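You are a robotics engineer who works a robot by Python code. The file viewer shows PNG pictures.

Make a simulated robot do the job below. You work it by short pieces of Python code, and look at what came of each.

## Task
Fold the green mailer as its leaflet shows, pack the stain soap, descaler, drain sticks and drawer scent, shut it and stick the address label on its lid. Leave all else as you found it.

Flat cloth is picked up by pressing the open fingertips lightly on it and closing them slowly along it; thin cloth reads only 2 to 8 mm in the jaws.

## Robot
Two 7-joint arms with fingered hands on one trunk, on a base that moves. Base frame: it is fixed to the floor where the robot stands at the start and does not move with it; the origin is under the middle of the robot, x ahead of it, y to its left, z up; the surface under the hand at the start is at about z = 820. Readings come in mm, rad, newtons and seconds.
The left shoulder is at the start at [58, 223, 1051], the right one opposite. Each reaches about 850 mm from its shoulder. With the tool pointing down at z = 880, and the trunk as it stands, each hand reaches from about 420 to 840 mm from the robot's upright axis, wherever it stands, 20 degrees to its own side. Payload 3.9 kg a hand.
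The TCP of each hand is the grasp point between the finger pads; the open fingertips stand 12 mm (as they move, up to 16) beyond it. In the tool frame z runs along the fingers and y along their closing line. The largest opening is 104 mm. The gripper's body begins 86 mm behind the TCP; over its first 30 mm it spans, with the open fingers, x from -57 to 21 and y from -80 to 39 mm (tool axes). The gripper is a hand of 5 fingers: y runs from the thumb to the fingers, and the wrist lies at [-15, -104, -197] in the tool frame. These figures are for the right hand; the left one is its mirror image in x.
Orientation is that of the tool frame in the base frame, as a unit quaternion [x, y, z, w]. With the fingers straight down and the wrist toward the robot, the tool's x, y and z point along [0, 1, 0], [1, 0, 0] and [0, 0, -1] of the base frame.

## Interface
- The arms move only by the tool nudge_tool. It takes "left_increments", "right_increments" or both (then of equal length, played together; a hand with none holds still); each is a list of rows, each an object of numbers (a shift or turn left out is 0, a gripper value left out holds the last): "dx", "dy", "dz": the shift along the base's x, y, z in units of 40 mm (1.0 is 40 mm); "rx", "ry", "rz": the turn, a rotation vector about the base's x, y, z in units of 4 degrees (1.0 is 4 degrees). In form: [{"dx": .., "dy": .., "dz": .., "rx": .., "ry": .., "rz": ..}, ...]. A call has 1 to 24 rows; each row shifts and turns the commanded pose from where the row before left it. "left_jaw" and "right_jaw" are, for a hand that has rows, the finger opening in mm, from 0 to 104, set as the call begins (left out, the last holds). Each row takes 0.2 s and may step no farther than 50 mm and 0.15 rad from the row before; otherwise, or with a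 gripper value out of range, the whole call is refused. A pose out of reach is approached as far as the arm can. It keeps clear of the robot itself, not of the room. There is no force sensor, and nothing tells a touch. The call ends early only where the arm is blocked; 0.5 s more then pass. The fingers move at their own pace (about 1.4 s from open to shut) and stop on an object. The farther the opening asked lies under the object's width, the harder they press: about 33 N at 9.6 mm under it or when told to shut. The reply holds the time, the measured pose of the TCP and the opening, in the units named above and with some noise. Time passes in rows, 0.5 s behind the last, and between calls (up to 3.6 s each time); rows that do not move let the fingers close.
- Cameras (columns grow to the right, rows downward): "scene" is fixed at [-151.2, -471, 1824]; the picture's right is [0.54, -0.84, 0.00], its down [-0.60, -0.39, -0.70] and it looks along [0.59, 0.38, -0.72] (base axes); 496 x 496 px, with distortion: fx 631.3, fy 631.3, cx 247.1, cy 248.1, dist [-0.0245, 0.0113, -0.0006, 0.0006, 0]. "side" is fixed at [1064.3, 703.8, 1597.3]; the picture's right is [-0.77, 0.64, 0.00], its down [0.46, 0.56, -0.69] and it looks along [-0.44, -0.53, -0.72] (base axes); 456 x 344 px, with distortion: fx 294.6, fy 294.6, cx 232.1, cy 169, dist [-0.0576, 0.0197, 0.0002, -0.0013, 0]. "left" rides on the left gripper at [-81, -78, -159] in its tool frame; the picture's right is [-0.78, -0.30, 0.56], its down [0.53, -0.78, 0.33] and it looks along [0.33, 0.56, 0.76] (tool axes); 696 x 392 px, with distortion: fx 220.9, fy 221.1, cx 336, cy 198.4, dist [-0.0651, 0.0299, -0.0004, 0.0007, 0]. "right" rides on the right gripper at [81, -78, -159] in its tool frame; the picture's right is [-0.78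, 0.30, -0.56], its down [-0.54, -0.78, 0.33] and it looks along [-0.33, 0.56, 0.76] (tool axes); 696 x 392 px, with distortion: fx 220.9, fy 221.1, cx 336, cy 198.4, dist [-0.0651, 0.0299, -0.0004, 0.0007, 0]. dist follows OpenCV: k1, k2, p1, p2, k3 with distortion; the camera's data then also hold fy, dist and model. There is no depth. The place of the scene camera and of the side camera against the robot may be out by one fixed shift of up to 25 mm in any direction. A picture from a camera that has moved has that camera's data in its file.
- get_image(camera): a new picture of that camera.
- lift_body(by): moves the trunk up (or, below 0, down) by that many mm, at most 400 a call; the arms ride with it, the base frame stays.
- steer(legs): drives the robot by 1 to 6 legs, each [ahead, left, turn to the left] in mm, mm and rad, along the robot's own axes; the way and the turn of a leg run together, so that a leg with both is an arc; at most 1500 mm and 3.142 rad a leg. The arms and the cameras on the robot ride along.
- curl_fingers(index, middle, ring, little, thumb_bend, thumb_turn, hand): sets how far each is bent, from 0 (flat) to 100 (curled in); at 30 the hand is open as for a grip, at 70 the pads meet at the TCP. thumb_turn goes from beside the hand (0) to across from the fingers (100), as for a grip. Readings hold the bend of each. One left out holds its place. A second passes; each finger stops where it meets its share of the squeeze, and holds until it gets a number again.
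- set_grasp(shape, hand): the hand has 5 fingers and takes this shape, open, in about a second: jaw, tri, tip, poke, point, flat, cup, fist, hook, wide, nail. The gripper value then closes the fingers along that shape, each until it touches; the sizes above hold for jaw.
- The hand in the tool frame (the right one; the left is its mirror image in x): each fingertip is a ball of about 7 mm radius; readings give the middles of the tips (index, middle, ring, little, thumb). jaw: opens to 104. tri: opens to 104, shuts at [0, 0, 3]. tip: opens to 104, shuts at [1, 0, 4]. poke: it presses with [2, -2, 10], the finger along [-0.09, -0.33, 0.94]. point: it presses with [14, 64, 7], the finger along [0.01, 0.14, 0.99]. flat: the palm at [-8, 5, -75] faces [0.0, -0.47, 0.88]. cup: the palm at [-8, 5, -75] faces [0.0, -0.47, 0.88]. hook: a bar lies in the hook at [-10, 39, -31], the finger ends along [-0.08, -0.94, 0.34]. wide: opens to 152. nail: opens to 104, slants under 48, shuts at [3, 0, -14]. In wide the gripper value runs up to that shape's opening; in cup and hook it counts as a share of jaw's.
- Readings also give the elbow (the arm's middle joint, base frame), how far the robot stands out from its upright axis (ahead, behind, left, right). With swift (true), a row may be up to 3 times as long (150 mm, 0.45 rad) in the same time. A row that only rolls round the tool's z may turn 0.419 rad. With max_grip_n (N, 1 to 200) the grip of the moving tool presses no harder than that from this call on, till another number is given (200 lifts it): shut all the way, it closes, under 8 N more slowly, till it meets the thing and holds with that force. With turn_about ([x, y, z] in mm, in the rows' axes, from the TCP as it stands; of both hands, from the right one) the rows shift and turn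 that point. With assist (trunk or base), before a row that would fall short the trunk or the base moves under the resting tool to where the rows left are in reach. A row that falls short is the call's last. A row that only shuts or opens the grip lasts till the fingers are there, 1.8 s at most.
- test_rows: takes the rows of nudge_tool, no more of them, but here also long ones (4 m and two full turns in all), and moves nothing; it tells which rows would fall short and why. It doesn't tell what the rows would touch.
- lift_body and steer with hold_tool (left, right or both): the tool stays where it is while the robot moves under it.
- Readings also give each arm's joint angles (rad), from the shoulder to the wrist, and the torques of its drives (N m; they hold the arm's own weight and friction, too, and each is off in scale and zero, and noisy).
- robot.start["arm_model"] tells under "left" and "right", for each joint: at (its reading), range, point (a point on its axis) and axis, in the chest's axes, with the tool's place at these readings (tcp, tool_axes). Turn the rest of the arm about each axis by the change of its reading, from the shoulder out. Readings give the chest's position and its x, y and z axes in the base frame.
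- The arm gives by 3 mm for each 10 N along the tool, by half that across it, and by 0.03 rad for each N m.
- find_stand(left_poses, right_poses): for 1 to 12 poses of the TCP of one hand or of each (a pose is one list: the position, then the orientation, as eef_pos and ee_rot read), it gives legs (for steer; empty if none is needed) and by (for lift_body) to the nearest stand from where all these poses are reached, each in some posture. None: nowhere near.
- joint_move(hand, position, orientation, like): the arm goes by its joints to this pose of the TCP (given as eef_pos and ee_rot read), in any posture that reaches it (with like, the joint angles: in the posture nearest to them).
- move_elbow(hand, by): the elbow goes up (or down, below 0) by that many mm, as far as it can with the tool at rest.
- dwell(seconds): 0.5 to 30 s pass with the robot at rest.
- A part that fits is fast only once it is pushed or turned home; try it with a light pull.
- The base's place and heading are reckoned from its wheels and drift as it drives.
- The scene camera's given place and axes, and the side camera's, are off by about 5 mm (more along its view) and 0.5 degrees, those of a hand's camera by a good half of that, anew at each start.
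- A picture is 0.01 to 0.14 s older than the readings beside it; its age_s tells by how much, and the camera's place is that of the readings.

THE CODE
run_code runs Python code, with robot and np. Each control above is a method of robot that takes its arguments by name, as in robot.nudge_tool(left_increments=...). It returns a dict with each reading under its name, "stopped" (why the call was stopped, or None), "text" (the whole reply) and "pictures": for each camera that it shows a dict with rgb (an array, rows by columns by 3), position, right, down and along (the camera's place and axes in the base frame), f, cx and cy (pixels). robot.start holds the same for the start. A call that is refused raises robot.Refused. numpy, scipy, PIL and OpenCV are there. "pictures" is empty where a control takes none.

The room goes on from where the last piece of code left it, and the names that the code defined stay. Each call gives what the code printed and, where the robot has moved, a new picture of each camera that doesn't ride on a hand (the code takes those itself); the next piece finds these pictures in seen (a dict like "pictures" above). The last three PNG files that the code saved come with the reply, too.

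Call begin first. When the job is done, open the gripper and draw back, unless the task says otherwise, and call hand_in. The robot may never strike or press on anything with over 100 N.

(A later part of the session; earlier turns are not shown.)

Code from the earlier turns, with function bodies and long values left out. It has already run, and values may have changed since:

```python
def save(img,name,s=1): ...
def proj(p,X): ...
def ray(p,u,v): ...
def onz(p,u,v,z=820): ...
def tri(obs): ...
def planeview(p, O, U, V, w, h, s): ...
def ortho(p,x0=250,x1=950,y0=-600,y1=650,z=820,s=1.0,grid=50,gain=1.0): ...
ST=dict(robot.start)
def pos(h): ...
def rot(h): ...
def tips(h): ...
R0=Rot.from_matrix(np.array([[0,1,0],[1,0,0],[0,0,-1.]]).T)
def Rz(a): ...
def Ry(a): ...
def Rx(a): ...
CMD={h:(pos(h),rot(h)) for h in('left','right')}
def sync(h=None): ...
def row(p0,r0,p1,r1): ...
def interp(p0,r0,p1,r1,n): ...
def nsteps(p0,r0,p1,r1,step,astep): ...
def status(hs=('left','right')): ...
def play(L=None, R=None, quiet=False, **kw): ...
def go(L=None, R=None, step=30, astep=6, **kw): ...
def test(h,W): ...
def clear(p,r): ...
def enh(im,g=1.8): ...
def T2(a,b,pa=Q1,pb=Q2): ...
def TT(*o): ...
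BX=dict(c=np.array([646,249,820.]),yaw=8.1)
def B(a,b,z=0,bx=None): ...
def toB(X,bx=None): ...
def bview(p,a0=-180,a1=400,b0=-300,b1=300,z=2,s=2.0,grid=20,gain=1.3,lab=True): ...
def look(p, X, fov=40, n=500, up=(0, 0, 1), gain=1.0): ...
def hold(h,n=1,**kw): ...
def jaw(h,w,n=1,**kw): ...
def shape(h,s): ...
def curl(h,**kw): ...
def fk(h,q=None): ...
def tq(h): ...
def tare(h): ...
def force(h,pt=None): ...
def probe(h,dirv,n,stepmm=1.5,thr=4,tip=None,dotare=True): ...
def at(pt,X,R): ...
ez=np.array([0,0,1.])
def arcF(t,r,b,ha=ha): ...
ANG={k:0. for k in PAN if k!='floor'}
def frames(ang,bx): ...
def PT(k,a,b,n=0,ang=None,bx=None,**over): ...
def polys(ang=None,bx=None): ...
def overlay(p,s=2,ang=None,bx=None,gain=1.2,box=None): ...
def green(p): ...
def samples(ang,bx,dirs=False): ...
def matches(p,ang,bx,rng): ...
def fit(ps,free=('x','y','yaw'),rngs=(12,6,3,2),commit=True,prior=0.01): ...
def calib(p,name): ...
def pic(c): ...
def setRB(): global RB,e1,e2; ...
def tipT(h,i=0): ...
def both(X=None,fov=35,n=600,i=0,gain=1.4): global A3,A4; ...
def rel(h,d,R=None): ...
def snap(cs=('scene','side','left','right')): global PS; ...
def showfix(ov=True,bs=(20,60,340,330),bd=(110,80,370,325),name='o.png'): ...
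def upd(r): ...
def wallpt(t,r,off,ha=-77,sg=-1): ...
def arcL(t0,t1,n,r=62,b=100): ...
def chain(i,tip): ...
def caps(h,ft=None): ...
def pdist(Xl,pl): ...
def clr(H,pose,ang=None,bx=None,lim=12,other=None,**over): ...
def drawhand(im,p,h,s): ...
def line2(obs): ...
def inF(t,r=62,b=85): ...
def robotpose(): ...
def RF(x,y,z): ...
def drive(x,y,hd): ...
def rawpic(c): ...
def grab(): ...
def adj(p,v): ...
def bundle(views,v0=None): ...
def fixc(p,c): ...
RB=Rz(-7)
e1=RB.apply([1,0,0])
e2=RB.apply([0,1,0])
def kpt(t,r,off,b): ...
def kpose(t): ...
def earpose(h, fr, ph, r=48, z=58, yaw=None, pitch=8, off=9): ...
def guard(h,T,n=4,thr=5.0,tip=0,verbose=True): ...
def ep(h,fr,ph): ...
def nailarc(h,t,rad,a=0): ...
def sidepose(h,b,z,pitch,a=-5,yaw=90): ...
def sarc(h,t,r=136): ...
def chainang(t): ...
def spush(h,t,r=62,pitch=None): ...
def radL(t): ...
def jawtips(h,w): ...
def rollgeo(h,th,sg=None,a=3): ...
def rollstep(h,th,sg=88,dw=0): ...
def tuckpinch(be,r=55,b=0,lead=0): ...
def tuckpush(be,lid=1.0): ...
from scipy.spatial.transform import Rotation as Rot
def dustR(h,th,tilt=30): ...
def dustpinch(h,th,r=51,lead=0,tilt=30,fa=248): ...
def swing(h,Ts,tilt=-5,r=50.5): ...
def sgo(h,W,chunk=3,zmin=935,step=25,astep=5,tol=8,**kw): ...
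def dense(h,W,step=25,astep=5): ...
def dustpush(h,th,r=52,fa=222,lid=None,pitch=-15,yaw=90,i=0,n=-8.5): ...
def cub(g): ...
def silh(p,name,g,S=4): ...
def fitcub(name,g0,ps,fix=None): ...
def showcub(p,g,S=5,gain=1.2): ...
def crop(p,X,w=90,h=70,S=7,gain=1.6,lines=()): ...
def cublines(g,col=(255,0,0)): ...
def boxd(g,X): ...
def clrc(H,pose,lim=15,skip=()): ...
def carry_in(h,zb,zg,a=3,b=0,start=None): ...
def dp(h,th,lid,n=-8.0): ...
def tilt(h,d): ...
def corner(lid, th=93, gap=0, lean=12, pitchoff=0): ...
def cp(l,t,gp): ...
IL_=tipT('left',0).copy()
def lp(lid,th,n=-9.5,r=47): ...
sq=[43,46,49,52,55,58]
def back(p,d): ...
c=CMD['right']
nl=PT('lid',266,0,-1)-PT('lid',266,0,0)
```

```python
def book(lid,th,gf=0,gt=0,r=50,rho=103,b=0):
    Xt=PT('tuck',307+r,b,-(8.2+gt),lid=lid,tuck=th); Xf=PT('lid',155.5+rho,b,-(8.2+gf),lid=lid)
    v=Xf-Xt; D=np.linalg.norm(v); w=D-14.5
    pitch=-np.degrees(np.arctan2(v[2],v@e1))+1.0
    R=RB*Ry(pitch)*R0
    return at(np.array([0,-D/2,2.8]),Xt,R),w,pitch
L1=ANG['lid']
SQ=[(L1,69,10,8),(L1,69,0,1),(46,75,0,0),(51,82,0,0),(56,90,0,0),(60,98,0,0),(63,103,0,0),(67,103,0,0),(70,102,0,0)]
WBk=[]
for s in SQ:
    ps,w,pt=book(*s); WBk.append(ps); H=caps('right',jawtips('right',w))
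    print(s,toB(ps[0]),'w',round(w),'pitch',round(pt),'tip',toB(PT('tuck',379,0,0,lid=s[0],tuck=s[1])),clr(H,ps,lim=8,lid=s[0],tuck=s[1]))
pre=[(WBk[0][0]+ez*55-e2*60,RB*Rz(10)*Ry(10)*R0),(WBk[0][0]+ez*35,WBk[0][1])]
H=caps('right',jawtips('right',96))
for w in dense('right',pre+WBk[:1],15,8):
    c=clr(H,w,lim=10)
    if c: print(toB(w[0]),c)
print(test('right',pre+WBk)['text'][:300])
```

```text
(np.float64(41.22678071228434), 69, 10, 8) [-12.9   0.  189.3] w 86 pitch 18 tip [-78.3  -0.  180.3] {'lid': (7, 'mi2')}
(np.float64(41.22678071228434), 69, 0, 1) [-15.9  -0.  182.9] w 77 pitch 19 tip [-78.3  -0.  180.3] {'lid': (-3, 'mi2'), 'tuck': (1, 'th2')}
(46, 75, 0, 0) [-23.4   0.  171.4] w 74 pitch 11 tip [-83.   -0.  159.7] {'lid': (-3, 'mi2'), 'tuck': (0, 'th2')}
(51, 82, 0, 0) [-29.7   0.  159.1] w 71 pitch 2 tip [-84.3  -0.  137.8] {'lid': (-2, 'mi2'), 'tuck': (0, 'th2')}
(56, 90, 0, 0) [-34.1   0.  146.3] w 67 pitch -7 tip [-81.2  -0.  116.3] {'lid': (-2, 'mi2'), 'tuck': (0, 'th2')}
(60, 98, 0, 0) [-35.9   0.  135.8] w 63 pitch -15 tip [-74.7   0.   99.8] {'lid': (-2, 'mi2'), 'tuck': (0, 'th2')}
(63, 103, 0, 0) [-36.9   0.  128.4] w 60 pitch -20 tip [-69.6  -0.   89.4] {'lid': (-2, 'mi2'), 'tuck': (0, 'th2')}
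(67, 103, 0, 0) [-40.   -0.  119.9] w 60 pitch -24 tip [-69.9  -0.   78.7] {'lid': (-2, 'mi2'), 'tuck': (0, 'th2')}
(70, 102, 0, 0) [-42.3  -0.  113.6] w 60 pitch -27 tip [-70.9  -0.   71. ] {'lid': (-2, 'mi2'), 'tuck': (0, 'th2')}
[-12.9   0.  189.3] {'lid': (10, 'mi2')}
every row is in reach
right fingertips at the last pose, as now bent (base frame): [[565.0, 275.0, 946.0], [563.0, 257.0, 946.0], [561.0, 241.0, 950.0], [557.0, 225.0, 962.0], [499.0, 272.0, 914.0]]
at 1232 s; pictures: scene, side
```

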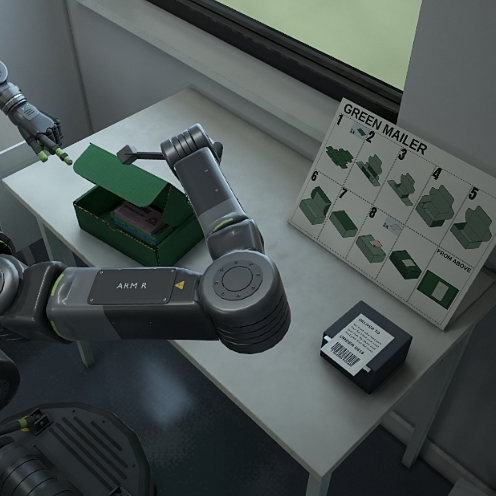

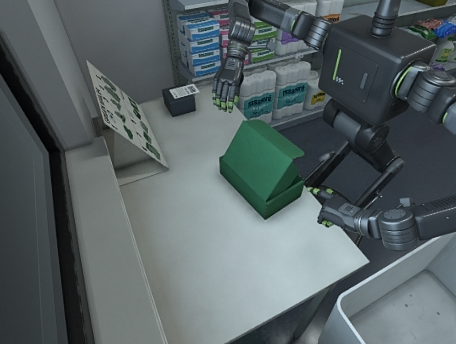

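```python
go(L=(B(5,235,95),RB*Rz(-90)*Ry(-25)*R0),quiet=True); shape('left','fist')
ok=sgo('right',pre+WBk[:1],chunk=5,step=20,right_jaw=90); status(('right',))
def bstep(s):
    ps,w,pt=book(s[0],s[1],s[2]+2,s[3])
    D=dense('right',[ps],12,4.5)
    play(R=D,quiet=True,right_jaw=float(w))
    print(s,'w',round(w),ST['right_grip_width'],toB(tips('right')[0]),toB(tips('right')[4]),ST['stopped'])
for s in [(L1,69,0,1),(46,75,0,0),(51,82,0,0),(56,90,0,0),(60,98,0,0)]: bstep(s)
snap(); ANG.update(lid=58,tuck=96)
fit(list(PS.values()),('x','y','yaw','lid','tuck'),(14,8,4,2))
save(np.vstack([overlay(PS['left'],s=2,gain=1.7)[:560],overlay(PS['right'],s=2,gain=1.7)[224:]]),'h.png'); showfix()
```

```text
right pos [ 561.5  268.7 1008.6] err [ 2.4  2.1 -0.7] aerr [-0.1  0.4  0.1] w 88.8 elbow [ 406.2  -15.8 1290.8] q [2.05, 0.25, -1.86, 1.74, 1.63, -1.27, 1.39]
(np.float64(41.22678071228434), 69, 0, 1) w 78 77.1 [ 27.5   7.7 163.9] [-53.1   1.6 192.6] None
(46, 75, 0, 0) w 75 75.5 [ 22.2   7.4 159.6] [-67.6   1.1 176.1] None
(51, 82, 0, 0) w 72 72.4 [ 13.9   8.1 154.4] [-68.2   2.2 157.5] None
(56, 90, 0, 0) w 68 66.0 [  5.3   6.7 147.3] [-70.7   2.3 137.5] None
(60, 98, 0, 0) w 64 63.1 [  4.1   8.4 142.4] [-72.3   2.9 121.9] None
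fit n [130, 286, 171, 139] med 0.61 c [571.7 266.1 820. ] yaw -3.74 {'lid': (np.float64(58.1), 80), 'tuck': (np.float64(98.9), 53)} {'pitch': 0, 'roll': 0}
at 1244 s; pictures: scene, side, h.png, o.png
```

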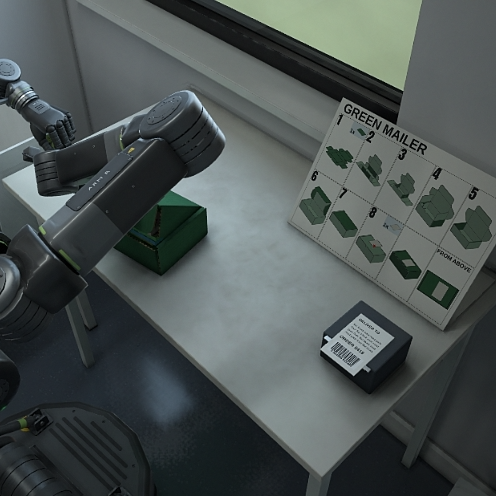

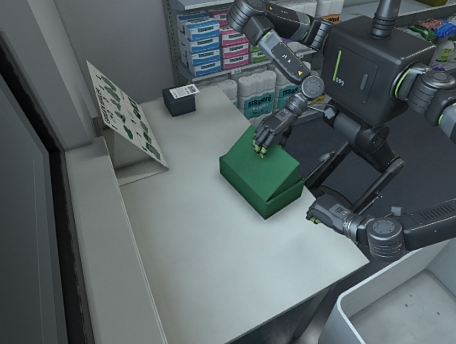

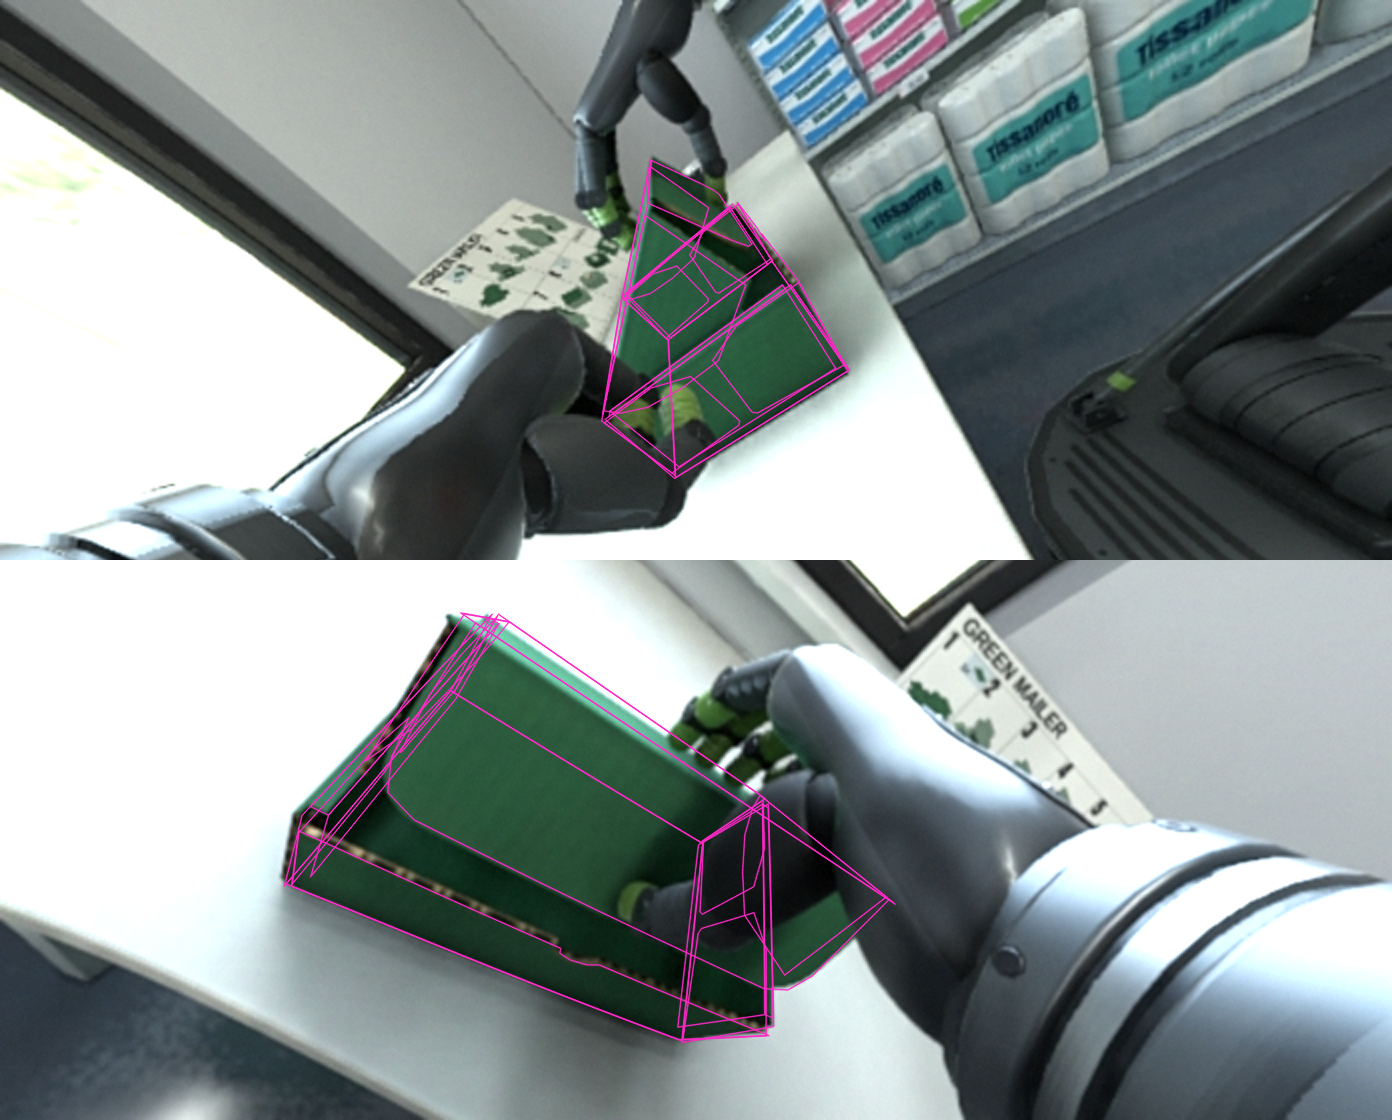

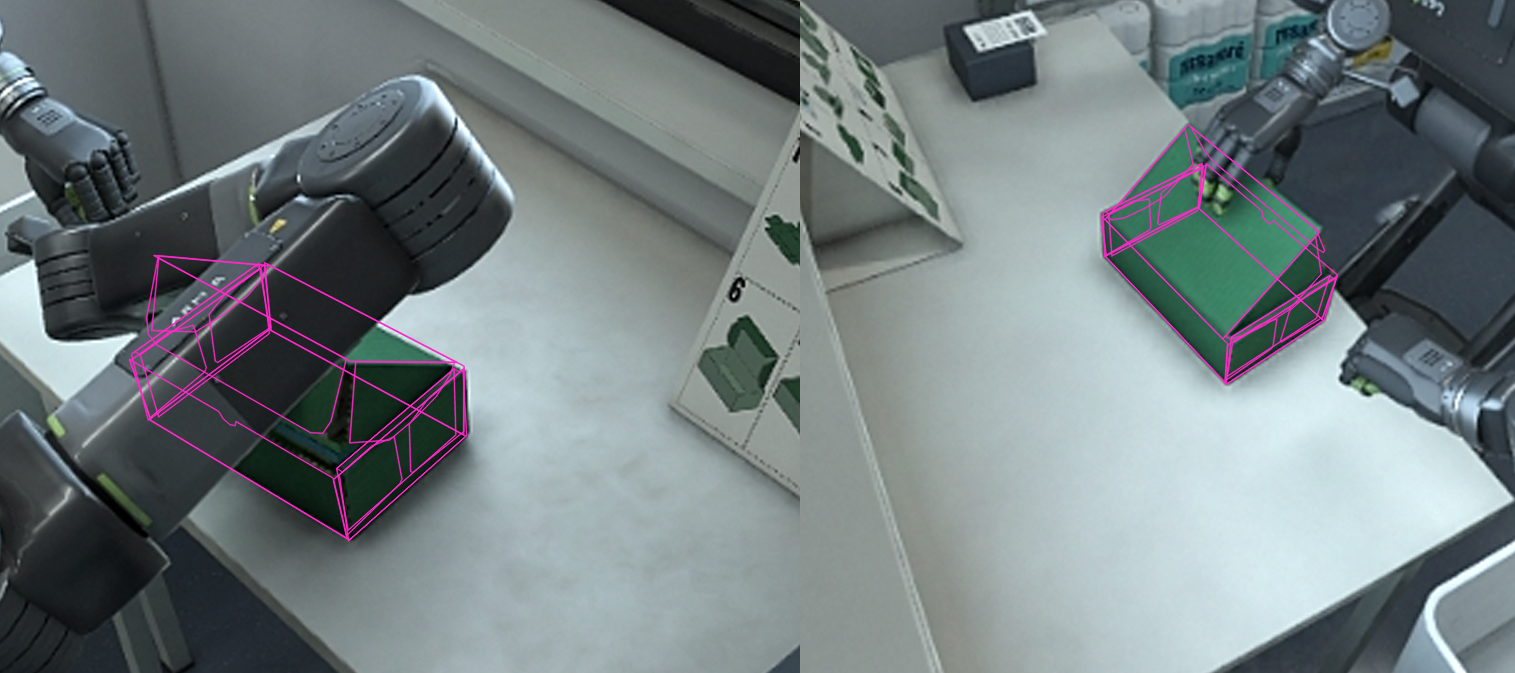

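```python
ims=[]
for s in [(64,101,0,0),(68,102,0,0),(72,101,0,0)]:
    bstep(s)
    p=pic('left'); ims.append(look(p,B(-72,90,85),fov=32,n=500,gain=2.4))
save(np.hstack(ims),'l.png')
snap(); ANG.update(lid=70,tuck=101)
fit(list(PS.values()),('x','y','yaw','lid','tuck'),(8,4,2))
save(enh(PS['right']['rgb'],2.0)[112:,80:520],'r.png',2.5)
```

```text
(64, 101, 0, 0) w 62 66.8 [  0.6   7.4 137.9] [-74.4   2.3 109.8] None
(68, 102, 0, 0) w 62 61.1 [ -2.5   8.7 132.4] [-70.8   2.8 100.5] None
(72, 101, 0, 0) w 62 64.9 [ -8.2   6.9 125.4] [-76.1   1.1  88. ] None
fit n [135, 272, 141, 136] med 0.81 c [570.7 264.9 820. ] yaw -3.71 {'lid': (np.float64(70.6), 91), 'tuck': (np.float64(100.0), 23)} {'pitch': 0, 'roll': 0}
at 1246 s; pictures: scene, side, l.png, r.png
```

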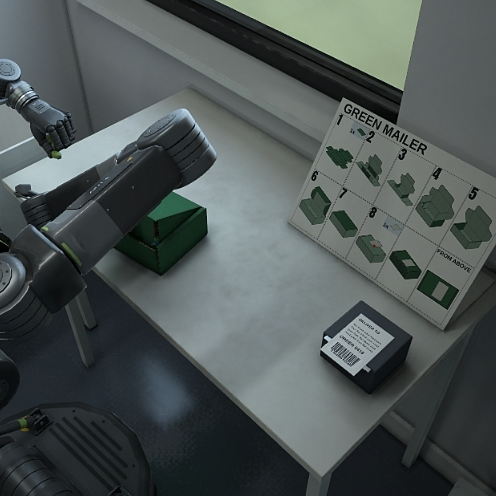

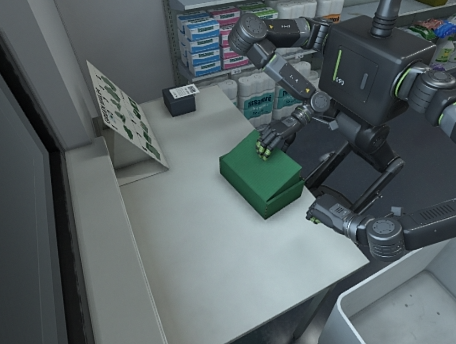

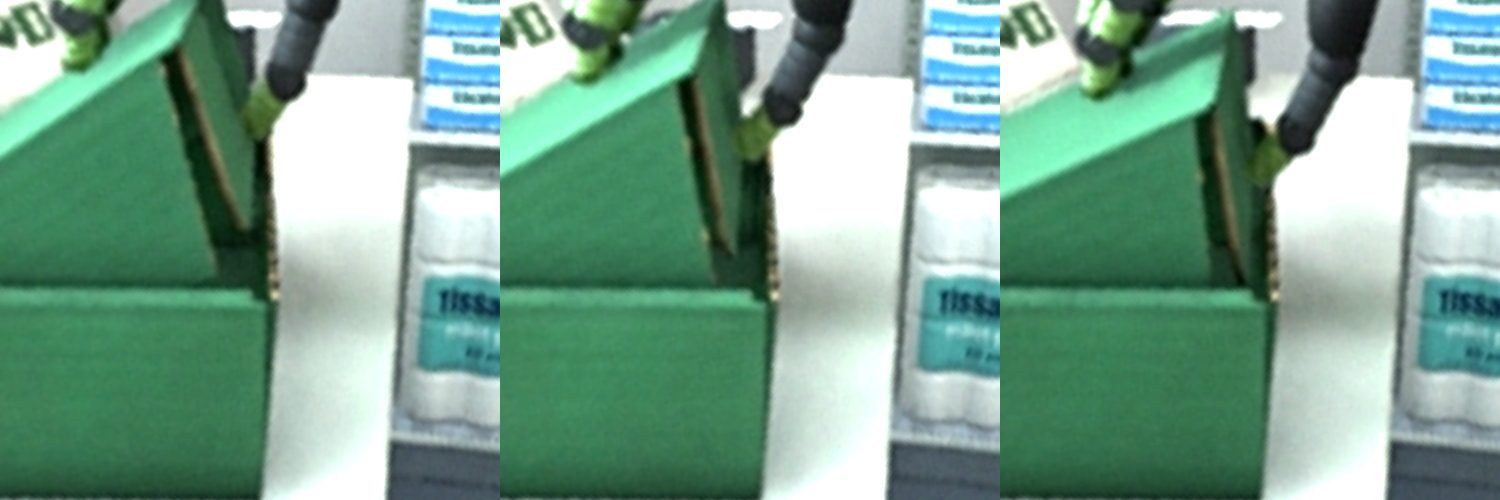

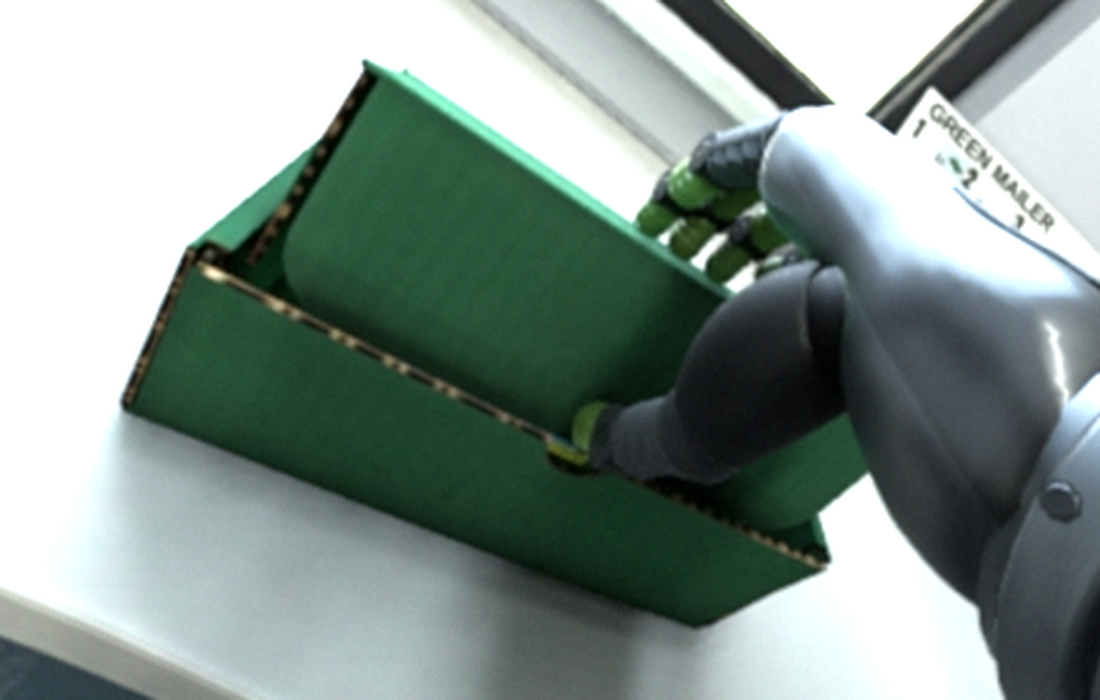

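```python
setRB()
c=CMD['right']; tT=tipT('right',4); Xt=c[0]+c[1].apply(tT)+ez*1
play(R=[at(tT,Xt,Rot.from_rotvec(e2*np.radians(d))*c[1]) for d in (3,6,9,12)],quiet=True)
print(toB(tips('right')[0]),toB(tips('right')[4]))
p=pic('left'); a=look(p,B(-72,90,85),fov=32,n=500,gain=2.4)
curl('right',thumb_bend=30); print(toB(tips('right')[0]),toB(tips('right')[4]),ST['right_bend'])
snap(); ANG.update(lid=77,tuck=93)
fit(list(PS.values()),('x','y','yaw','lid','tuck'),(8,4,2))
save(np.hstack([a,look(PS['left'],B(-72,90,85),fov=32,n=500,gain=2.4)]),'l.png')
save(enh(PS['right']['rgb'],2.0)[112:,80:520],'r.png',2.5)
```

```text
[ -1.4   7.7 110.8] [-73.5   2.2  89.3]
[ -1.1   7.6 110.8] [-94.9  -1.6  84.2] [47.0, 47.0, 48.0, 51.0, 29.0, 100.0]
fit n [95, 284, 145, 141] med 0.54 c [577.5 268.7 820. ] yaw -3.73 {'lid': (np.float64(76.5), 65), 'tuck': (np.float64(91.2), 18)} {'pitch': 0, 'roll': 0}
at 1249 s; pictures: scene, side, l.png, r.png
```

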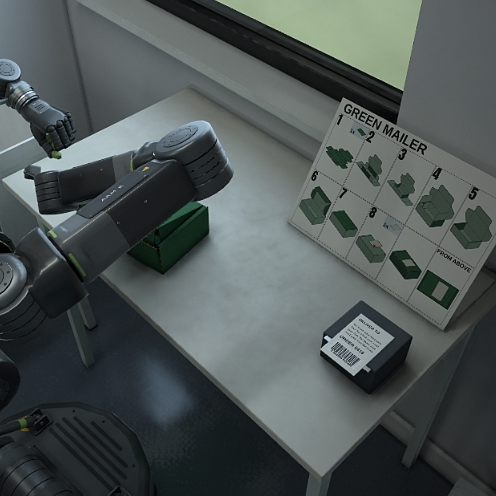

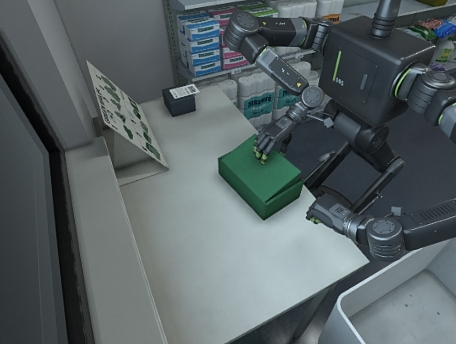

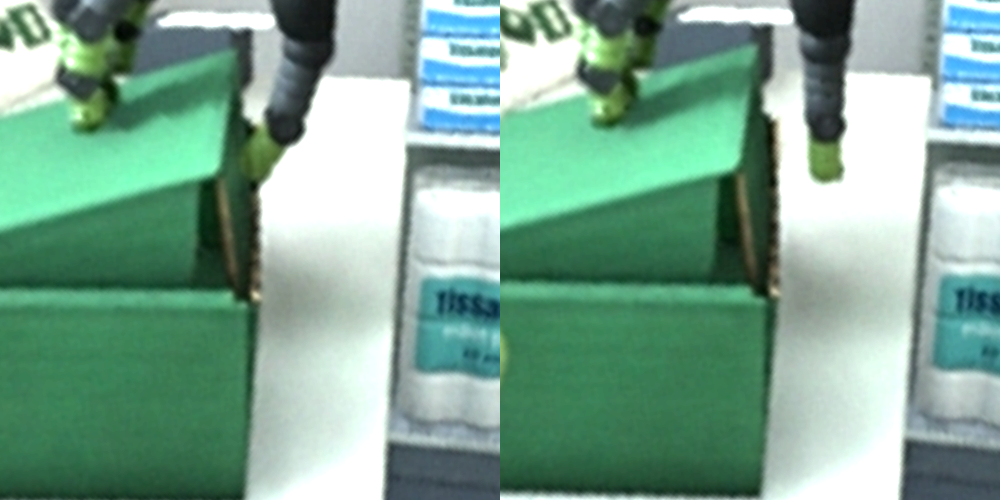

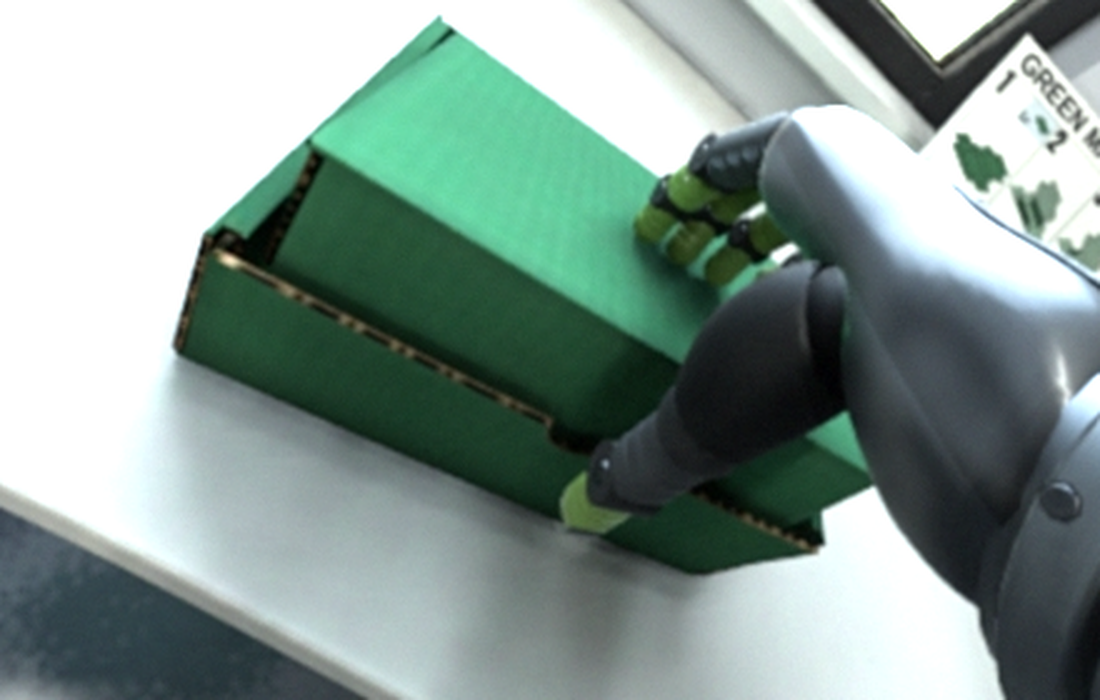

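```python
setRB()
c=CMD['right']; tI=tipT('right',1); X0=c[0]+c[1].apply(tI)
print(toB(X0))
play(R=[at(tI,X0+e1*da+ez*dz,Rot.from_rotvec(e2*np.radians(d))*c[1]) for d,da,dz in ((3,-1.5,-4),(6,-3,-8),(9,-4,-12),(12,-4.5,-15))],quiet=True)
print(toB(tips('right')[1]),toB(tips('right')[4]))
tare('right'); probe('right',-ez,10,1.6,thr=5,tip=1,dotare=False)
snap(); ANG.update(lid=93,tuck=86)
save(np.hstack([look(PS['left'],B(-30,90,80),fov=45,n=600,gain=2.2),look(PS['side'],B(0,0,60),fov=22,n=600,gain=1.8)]),'l.png')
save(enh(PS['right']['rgb'],2.0)[112:,80:520],'r.png',2.5)
```

```text
[ -8.4 -13.9 111.2]
[ -9.9 -13.5  95.8] [-108.9   -6.2   89.5]
cmd [-50.3  -3.   95.4] err [0.7 0.8 0.7] tip [-10.9 -13.1  95.3] F [-0.2  0.4  0.4]
cmd [-50.3  -3.   93.8] err [ 2.6 -0.2 -0.1] tip [ -8.9 -14.   92.9] F [-0.6 -0.2  1. ]
cmd [-50.3  -3.   92.2] err [1.3 1.  0.5] tip [-11.4 -12.4  92.4] F [-1.4 -0.2  1. ]
cmd [-50.3  -3.   90.6] err [1.6 0.3 0.1] tip [-11.  -13.1  90.4] F [-0.4 -0.1  0.3]
cmd [-50.3  -3.   89. ] err [0.2 0.7 0.8] tip [-12.6 -13.   90.2] F [-1.8  0.   1.4]
cmd [-50.3  -3.   87.4] err [1.9 0.9 0.3] tip [-10.4 -13.2  87.3] F [-1.4  0.3  0.9]
cmd [-50.3  -3.   85.8] err [1.4 0.4 0.8] tip [-10.7 -13.4  86.9] F [-1.4  0.1  1.2]
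cmd [-50.3  -3.   84.2] err [1.4 0.4 2.2] tip [-10.7 -13.4  86.8] F [-1.1 -0.   3.4]
cmd [-50.3  -3.   82.6] err [1.4 0.4 3.6] tip [-10.7 -13.4  86.7] F [-0.4  0.   4.3]
cmd [-50.3  -3.   81. ] err [0.8 0.2 5.2] tip [-11.3 -13.6  86.8] F [-1.6 -0.2  8. ]
at 1255 s; pictures: scene, side, l.png, r.png
```

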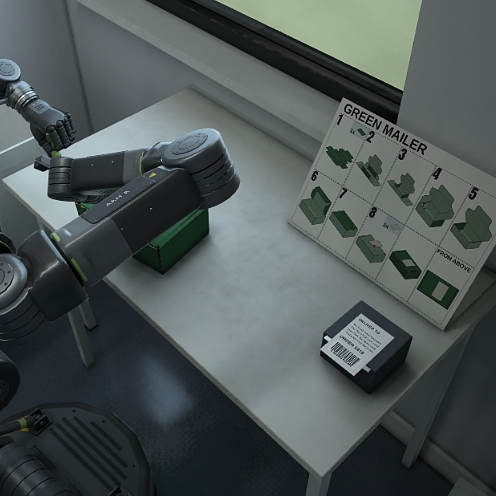

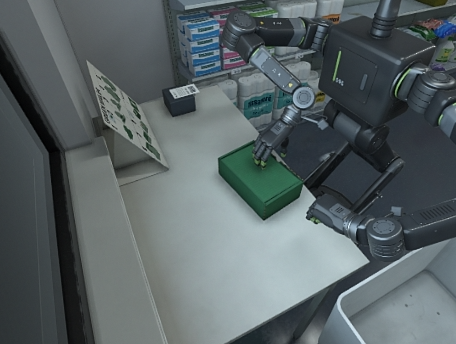

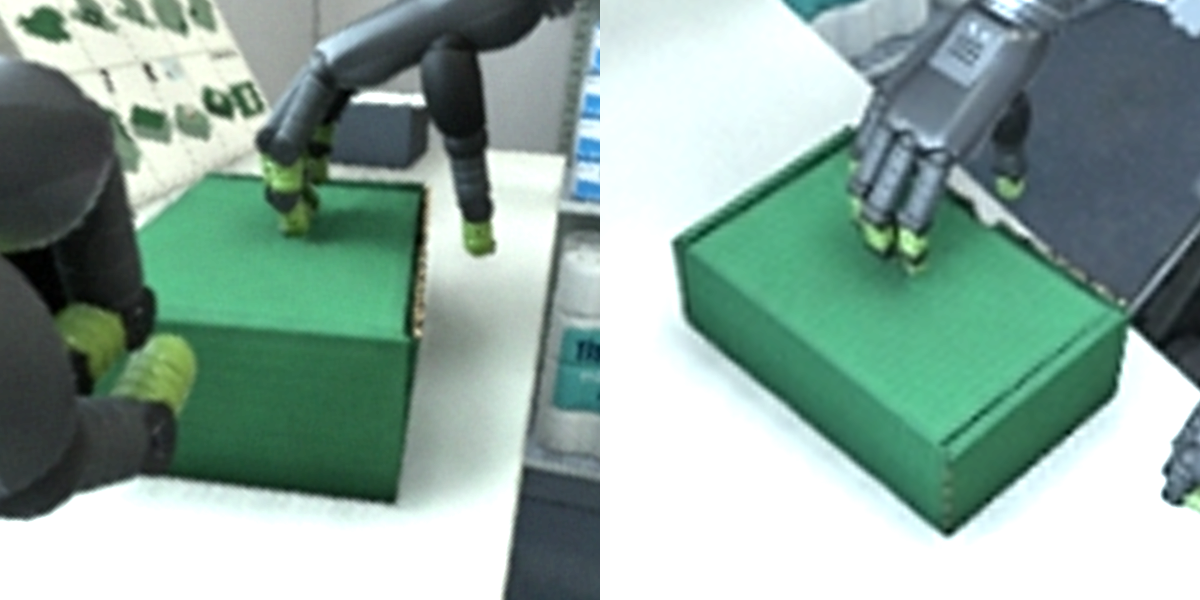

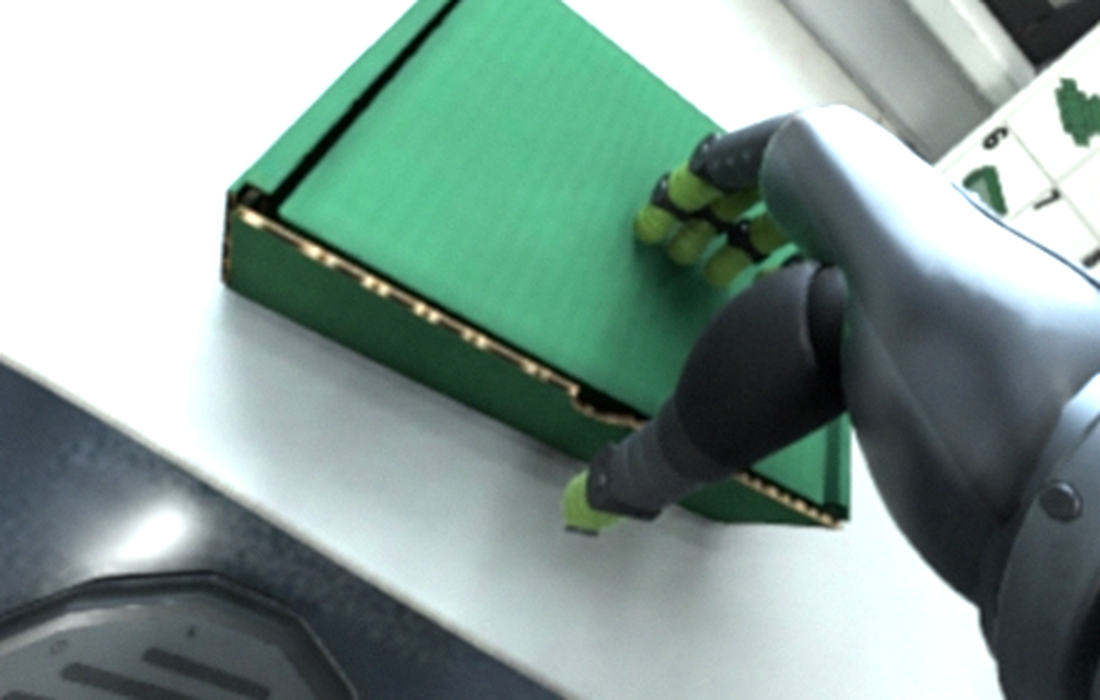

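```python
status()
import inspect
print(CMD)
```

```text
left pos [590.9 501.4 915.4] err [-1.4  1.5  0.4] aerr [ 0. -0. -0.] w 0.1 elbow [ 361.2  808.9 1147.1] q [1.57, 1.23, -1.84, 1.62, 2.72, -1.0, -1.66]
right pos [527.8 269.2 906.2] err [0.8 0.2 5.2] aerr [ 0.  -0.5  0. ] w 83.4 elbow [ 427.7  -11.7 1215.3] q [1.82, 0.22, -1.99, 2.15, 0.8, -1.42, 2.03]
{'left': (array([592.3, 499.9, 915. ]), Rotation.from_matrix(array([[ 1. , -0.1, -0. ],
                            [-0.1, -0.9, -0.4],
                            [ 0. ,  0.4, -0.9]]))), 'right': (array([527., 269., 901.]), Rotation.from_matrix(array([[ 0.1,  1. ,  0.1],
                            [ 1. , -0.1, -0. ],
                            [-0. ,  0.1, -1. ]])))}
at 1255 s; pictures: none, as the robot has not moved
```

```python
p0,Rr=CMD['right']
go(R=[(p0+np.array([0,0,14]),Rr)],step=3)
status()
go(R=[(p0+np.array([0,0,90]),Rr)],step=12)
hold('right',5)
status()
PS=snap()
save(look(PS['left'],B(0,0,70),fov=70,n=700),'a.png',1)
save(look(PS['scene'],B(0,0,60),fov=18,n=700),'b.png',1)
save(look(PS['right'],B(0,0,70),fov=100,n=700),'c.png',1)
```

```text
right pos [526.3 270.2 914.6] err [-0.7  1.2 -0.4] aerr [-0.1  0.1  0. ] w 82.0 elbow [ 430.3  -13.5 1220.3] q [1.84, 0.22, -1.96, 2.15, 0.84, -1.42, 2.0]
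left pos [591.4 501.4 915.3] err [-0.9  1.5  0.3] aerr [ 0. -0. -0.] w 0.1 elbow [ 361.2  808.9 1147.1] q [1.57, 1.23, -1.84, 1.62, 2.72, -1.0, -1.66]
right pos [526.3 270.2 914.6] err [-0.7  1.2 -0.4] aerr [-0.1  0.1  0. ] w 82.0 elbow [ 430.3  -13.5 1220.3] q [1.84, 0.22, -1.96, 2.15, 0.84, -1.42, 2.0]
right pos [528.2 269.9 992.2] err [1.2 0.9 1.2] aerr [-0.1  0.1  0. ] w 81.2 elbow [ 411.8  -26.  1268.6] q [1.99, 0.27, -1.82, 2.17, 1.06, -1.44, 1.9]
left pos [591.4 501.3 915.2] err [-0.9  1.4  0.2] aerr [ 0. -0. -0.] w 0.1 elbow [ 361.2  808.9 1147.1] q [1.57, 1.23, -1.84, 1.62, 2.72, -1.0, -1.66]
right pos [528.1 269.9 992. ] err [1.1 0.9 1. ] aerr [-0.1  0.1  0. ] w 81.2 elbow [ 411.8  -26.  1268.6] q [1.99, 0.27, -1.82, 2.17, 1.06, -1.44, 1.9]
Traceback (most recent call last):
  File "code181", line 8, in <module>
    save(look(PS['left'],B(0,0,70),fov=70,n=700),'a.png',1)
              ~~^^^^^^^^
TypeError: list indices must be integers or slices, not str
at 1259 s; pictures: scene, side
```

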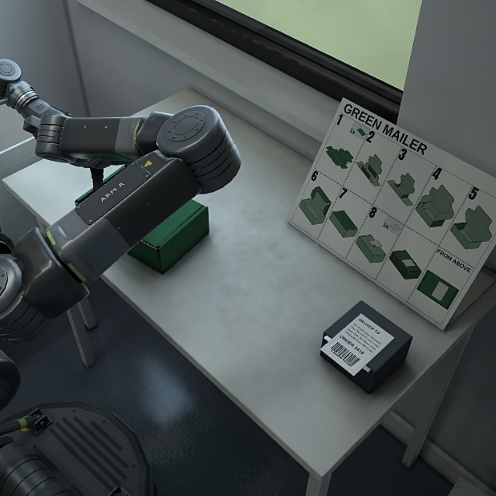

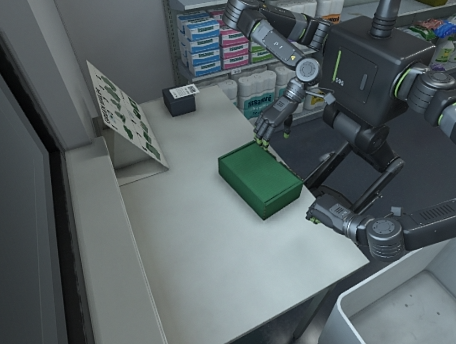

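```python
snap()
print(type(PS))
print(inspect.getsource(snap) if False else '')
pl=pic('left');pr=pic('right');ps=pic('scene');pd=pic('side')
save(look(pl,B(0,0,70),fov=70,n=700),'a.png',1)
save(look(pd,B(0,0,60),fov=22,n=700),'b.png',1)
save(look(pr,B(0,0,70),fov=100,n=700),'c.png',1)
```

```text
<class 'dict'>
at 1259 s; pictures: a.png, b.png, c.png
```

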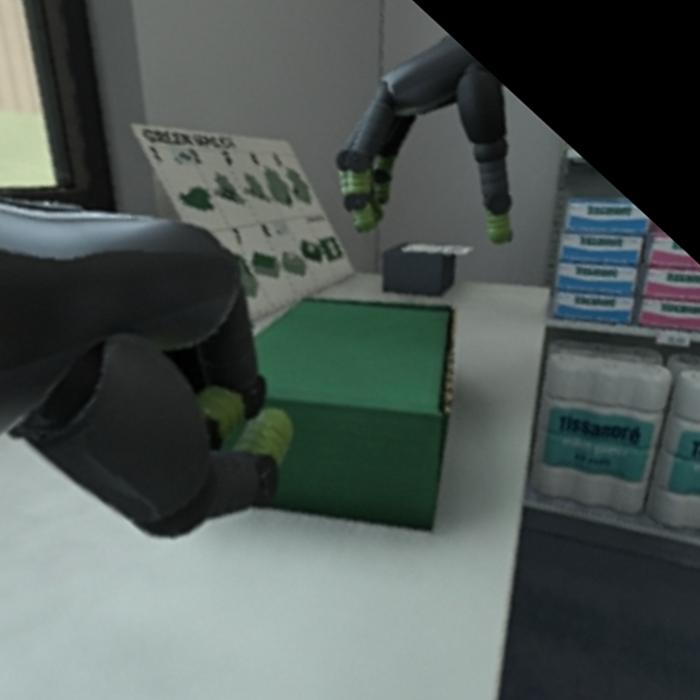

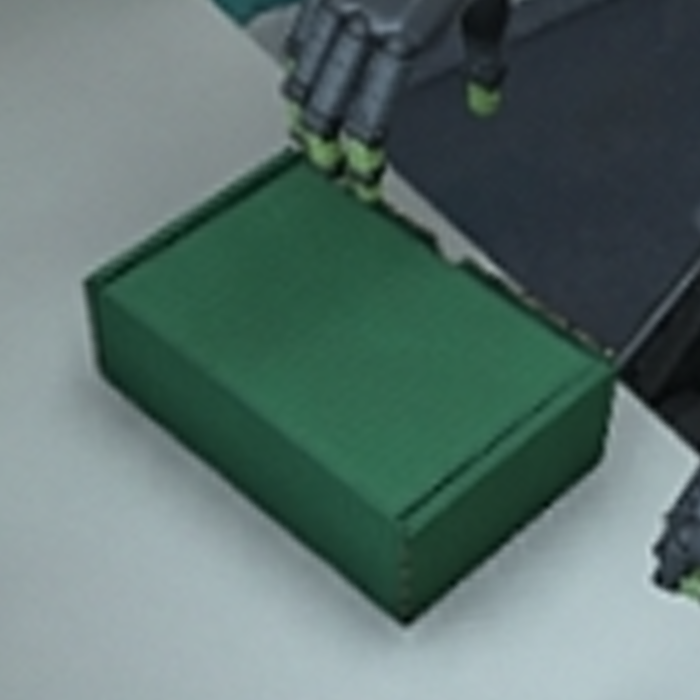

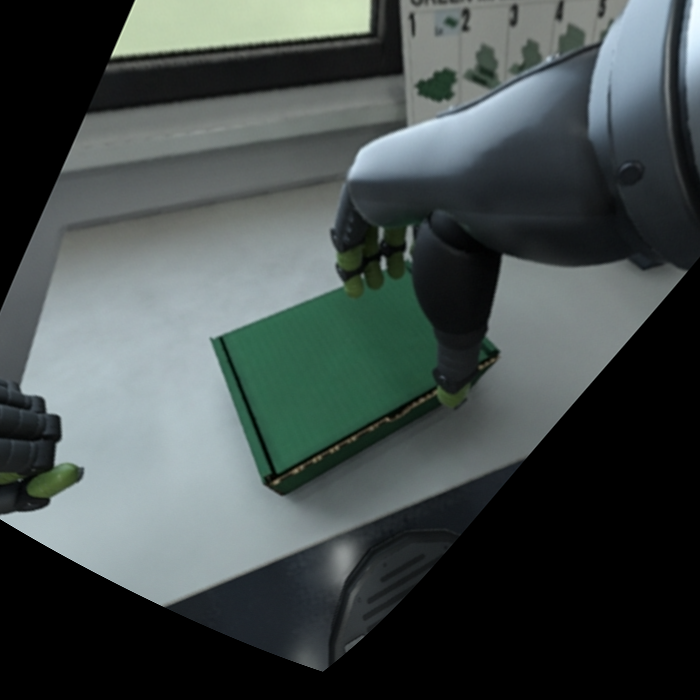

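```python
print(ANG)
r=fit(list(PS.values()),('x','y','yaw'),(6,3,2),True); setRB()
print(BX)
r=fit(list(PS.values()),('lid',),(6,3,2),False)
print(r)
showfix()
save(look(PS['scene'],np.array([720,-310,900.]),fov=16,n=900),'a.png',1)
save(look(PS['scene'],np.array([500,-285,890.]),fov=10,n=700),'b.png',1)
```

```text
{'F': np.float64(85.7160685895879), 'K': 86, 'lid': 93, 'tuck': 86, 'eFL': 90, 'eKL': 90, 'SL': 90, 'TL': 90, 'IL': 90, 'DL': np.float64(86.28455320130365), 'eFR': 90, 'eKR': 90, 'SR': 90, 'TR': 90, 'IR': 90, 'DR': np.float64(86.68287113154797)}
fit n [155, 321, 220, 119] med 0.84 c [576.8 266.5 820. ] yaw -3.71 {} {'pitch': 0, 'roll': 0}
{'c': array([576.8, 266.5, 820. ]), 'yaw': np.float64(-3.7082408777229228), 'roll': 0, 'pitch': 0}
fit n [170, 371, 183, 137] med 0.74 c [576.8 266.5 820. ] yaw -3.71 {'lid': (np.float64(88.3), 84)} {'pitch': 0, 'roll': 0}
({'F': np.float64(85.7160685895879), 'K': 86, 'lid': np.float64(88.31745636450043), 'tuck': 86, 'eFL': 90, 'eKL': 90, 'SL': 90, 'TL': 90, 'IL': 90, 'DL': np.float64(86.28455320130365), 'eFR': 90, 'eKR': 90, 'SR': 90, 'TR': 90, 'IR': 90, 'DR': np.float64(86.68287113154797)}, {'c': array([576.8, 266.5, 820. ]), 'yaw': np.float64(-3.7082408777229228), 'roll': 0, 'pitch': 0})
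at 1259 s; pictures: o.png, a.png, b.png
```

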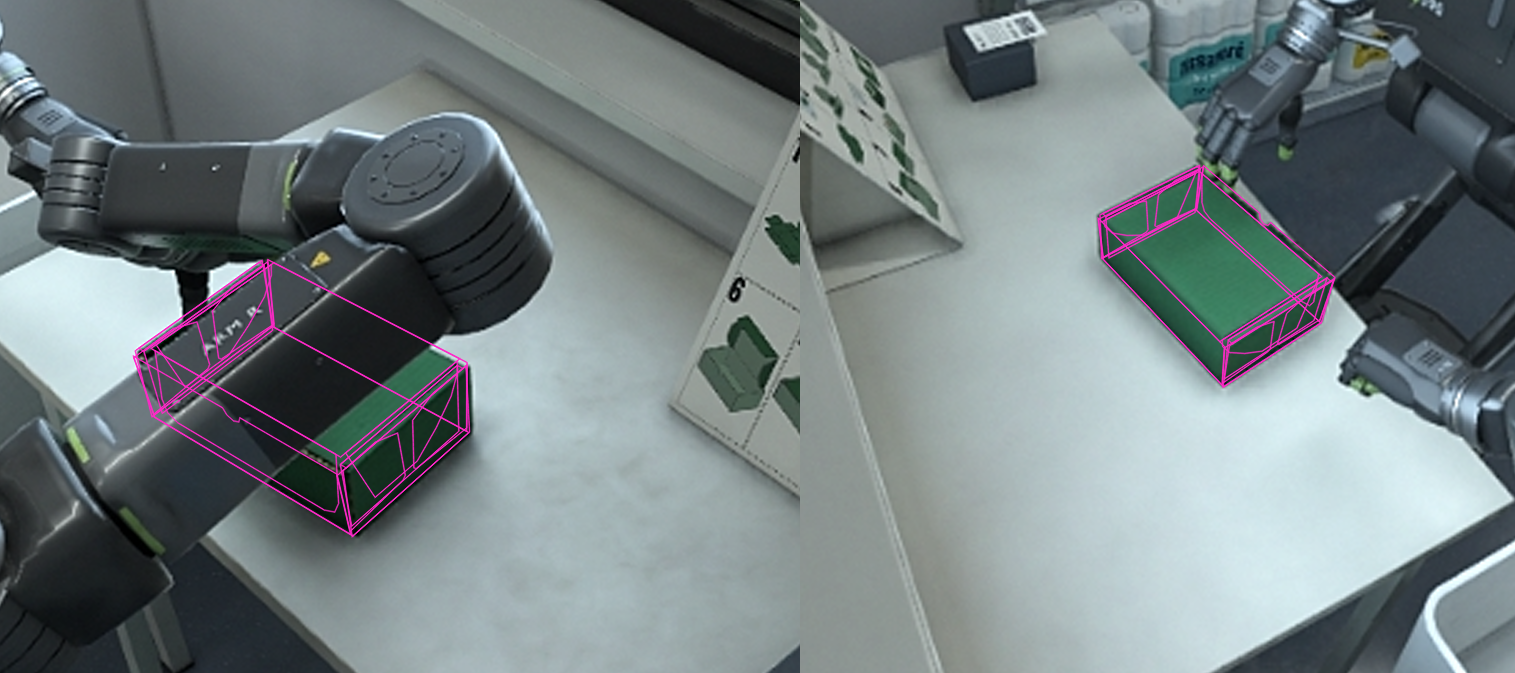

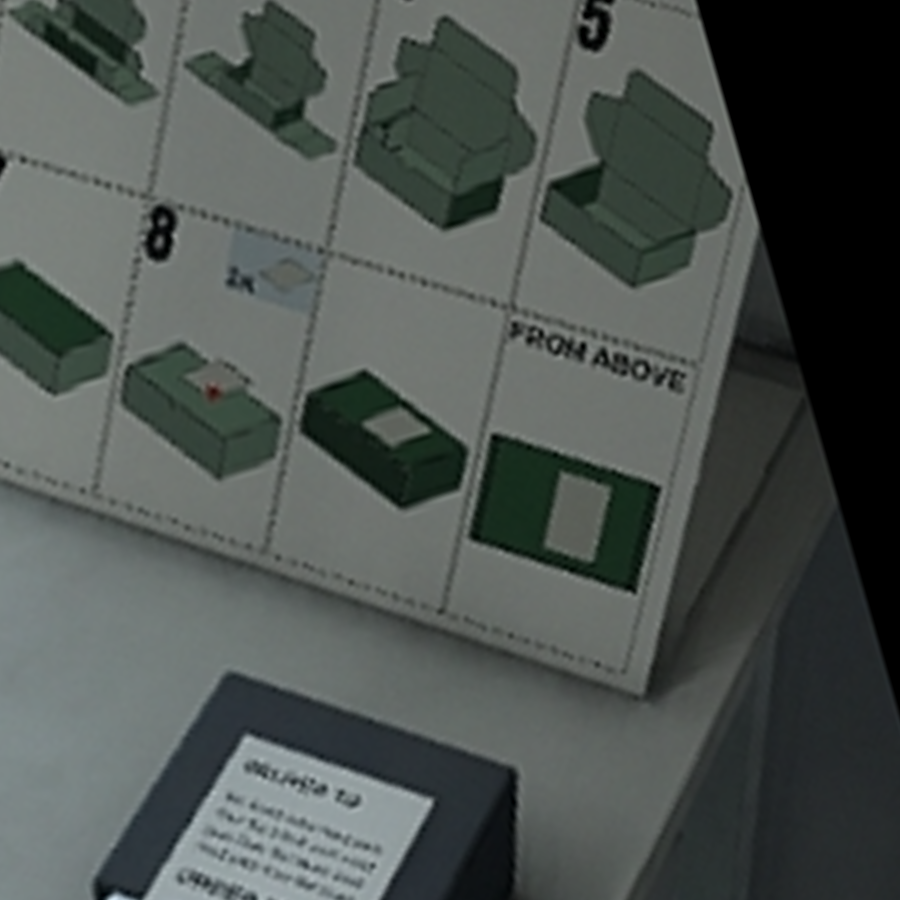

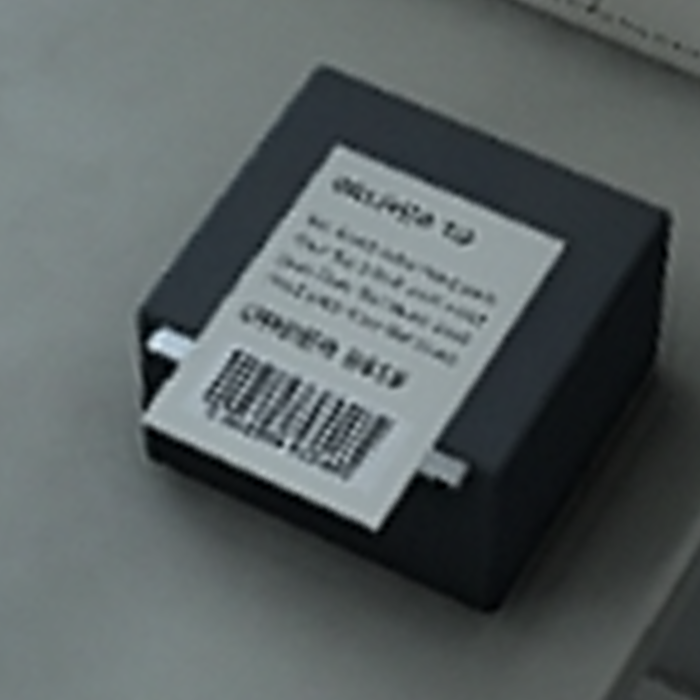

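```python
im=look(PS['left'],B(-70,0,80),fov=25,n=800,gain=1.3)
save(im,'a.png',1)
im=look(PS['right'],B(-70,0,80),fov=60,n=900,gain=1.5)
save(im,'b.png',1)
save(overlay(PS['left'],2,ANG,1.2),'c.png',1)
```

```text
Traceback (most recent call last):
  File "code184", line 5, in <module>
    save(overlay(PS['left'],2,ANG,1.2),'c.png',1)
         ~~~~~~~^^^^^^^^^^^^^^^^^^^^^^
  File "code21", line 38, in overlay
    for k,X in polys(ang,bx).items():
               ~~~~~^^^^^^^^
  File "code21", line 34, in polys
    Fr=frames(ang or ANG,bx or BX)
  File "code21", line 22, in frames
    Fr={'floor':(Rz(bx['yaw'])*Ry(bx.get('pitch',0))*Rx(bx.get('roll',0)),bx['c']+[0,0,ZM])}
                    ~~^^^^^^^
TypeError: 'float' object is not subscriptable
at 1259 s; pictures: a.png, b.png
```

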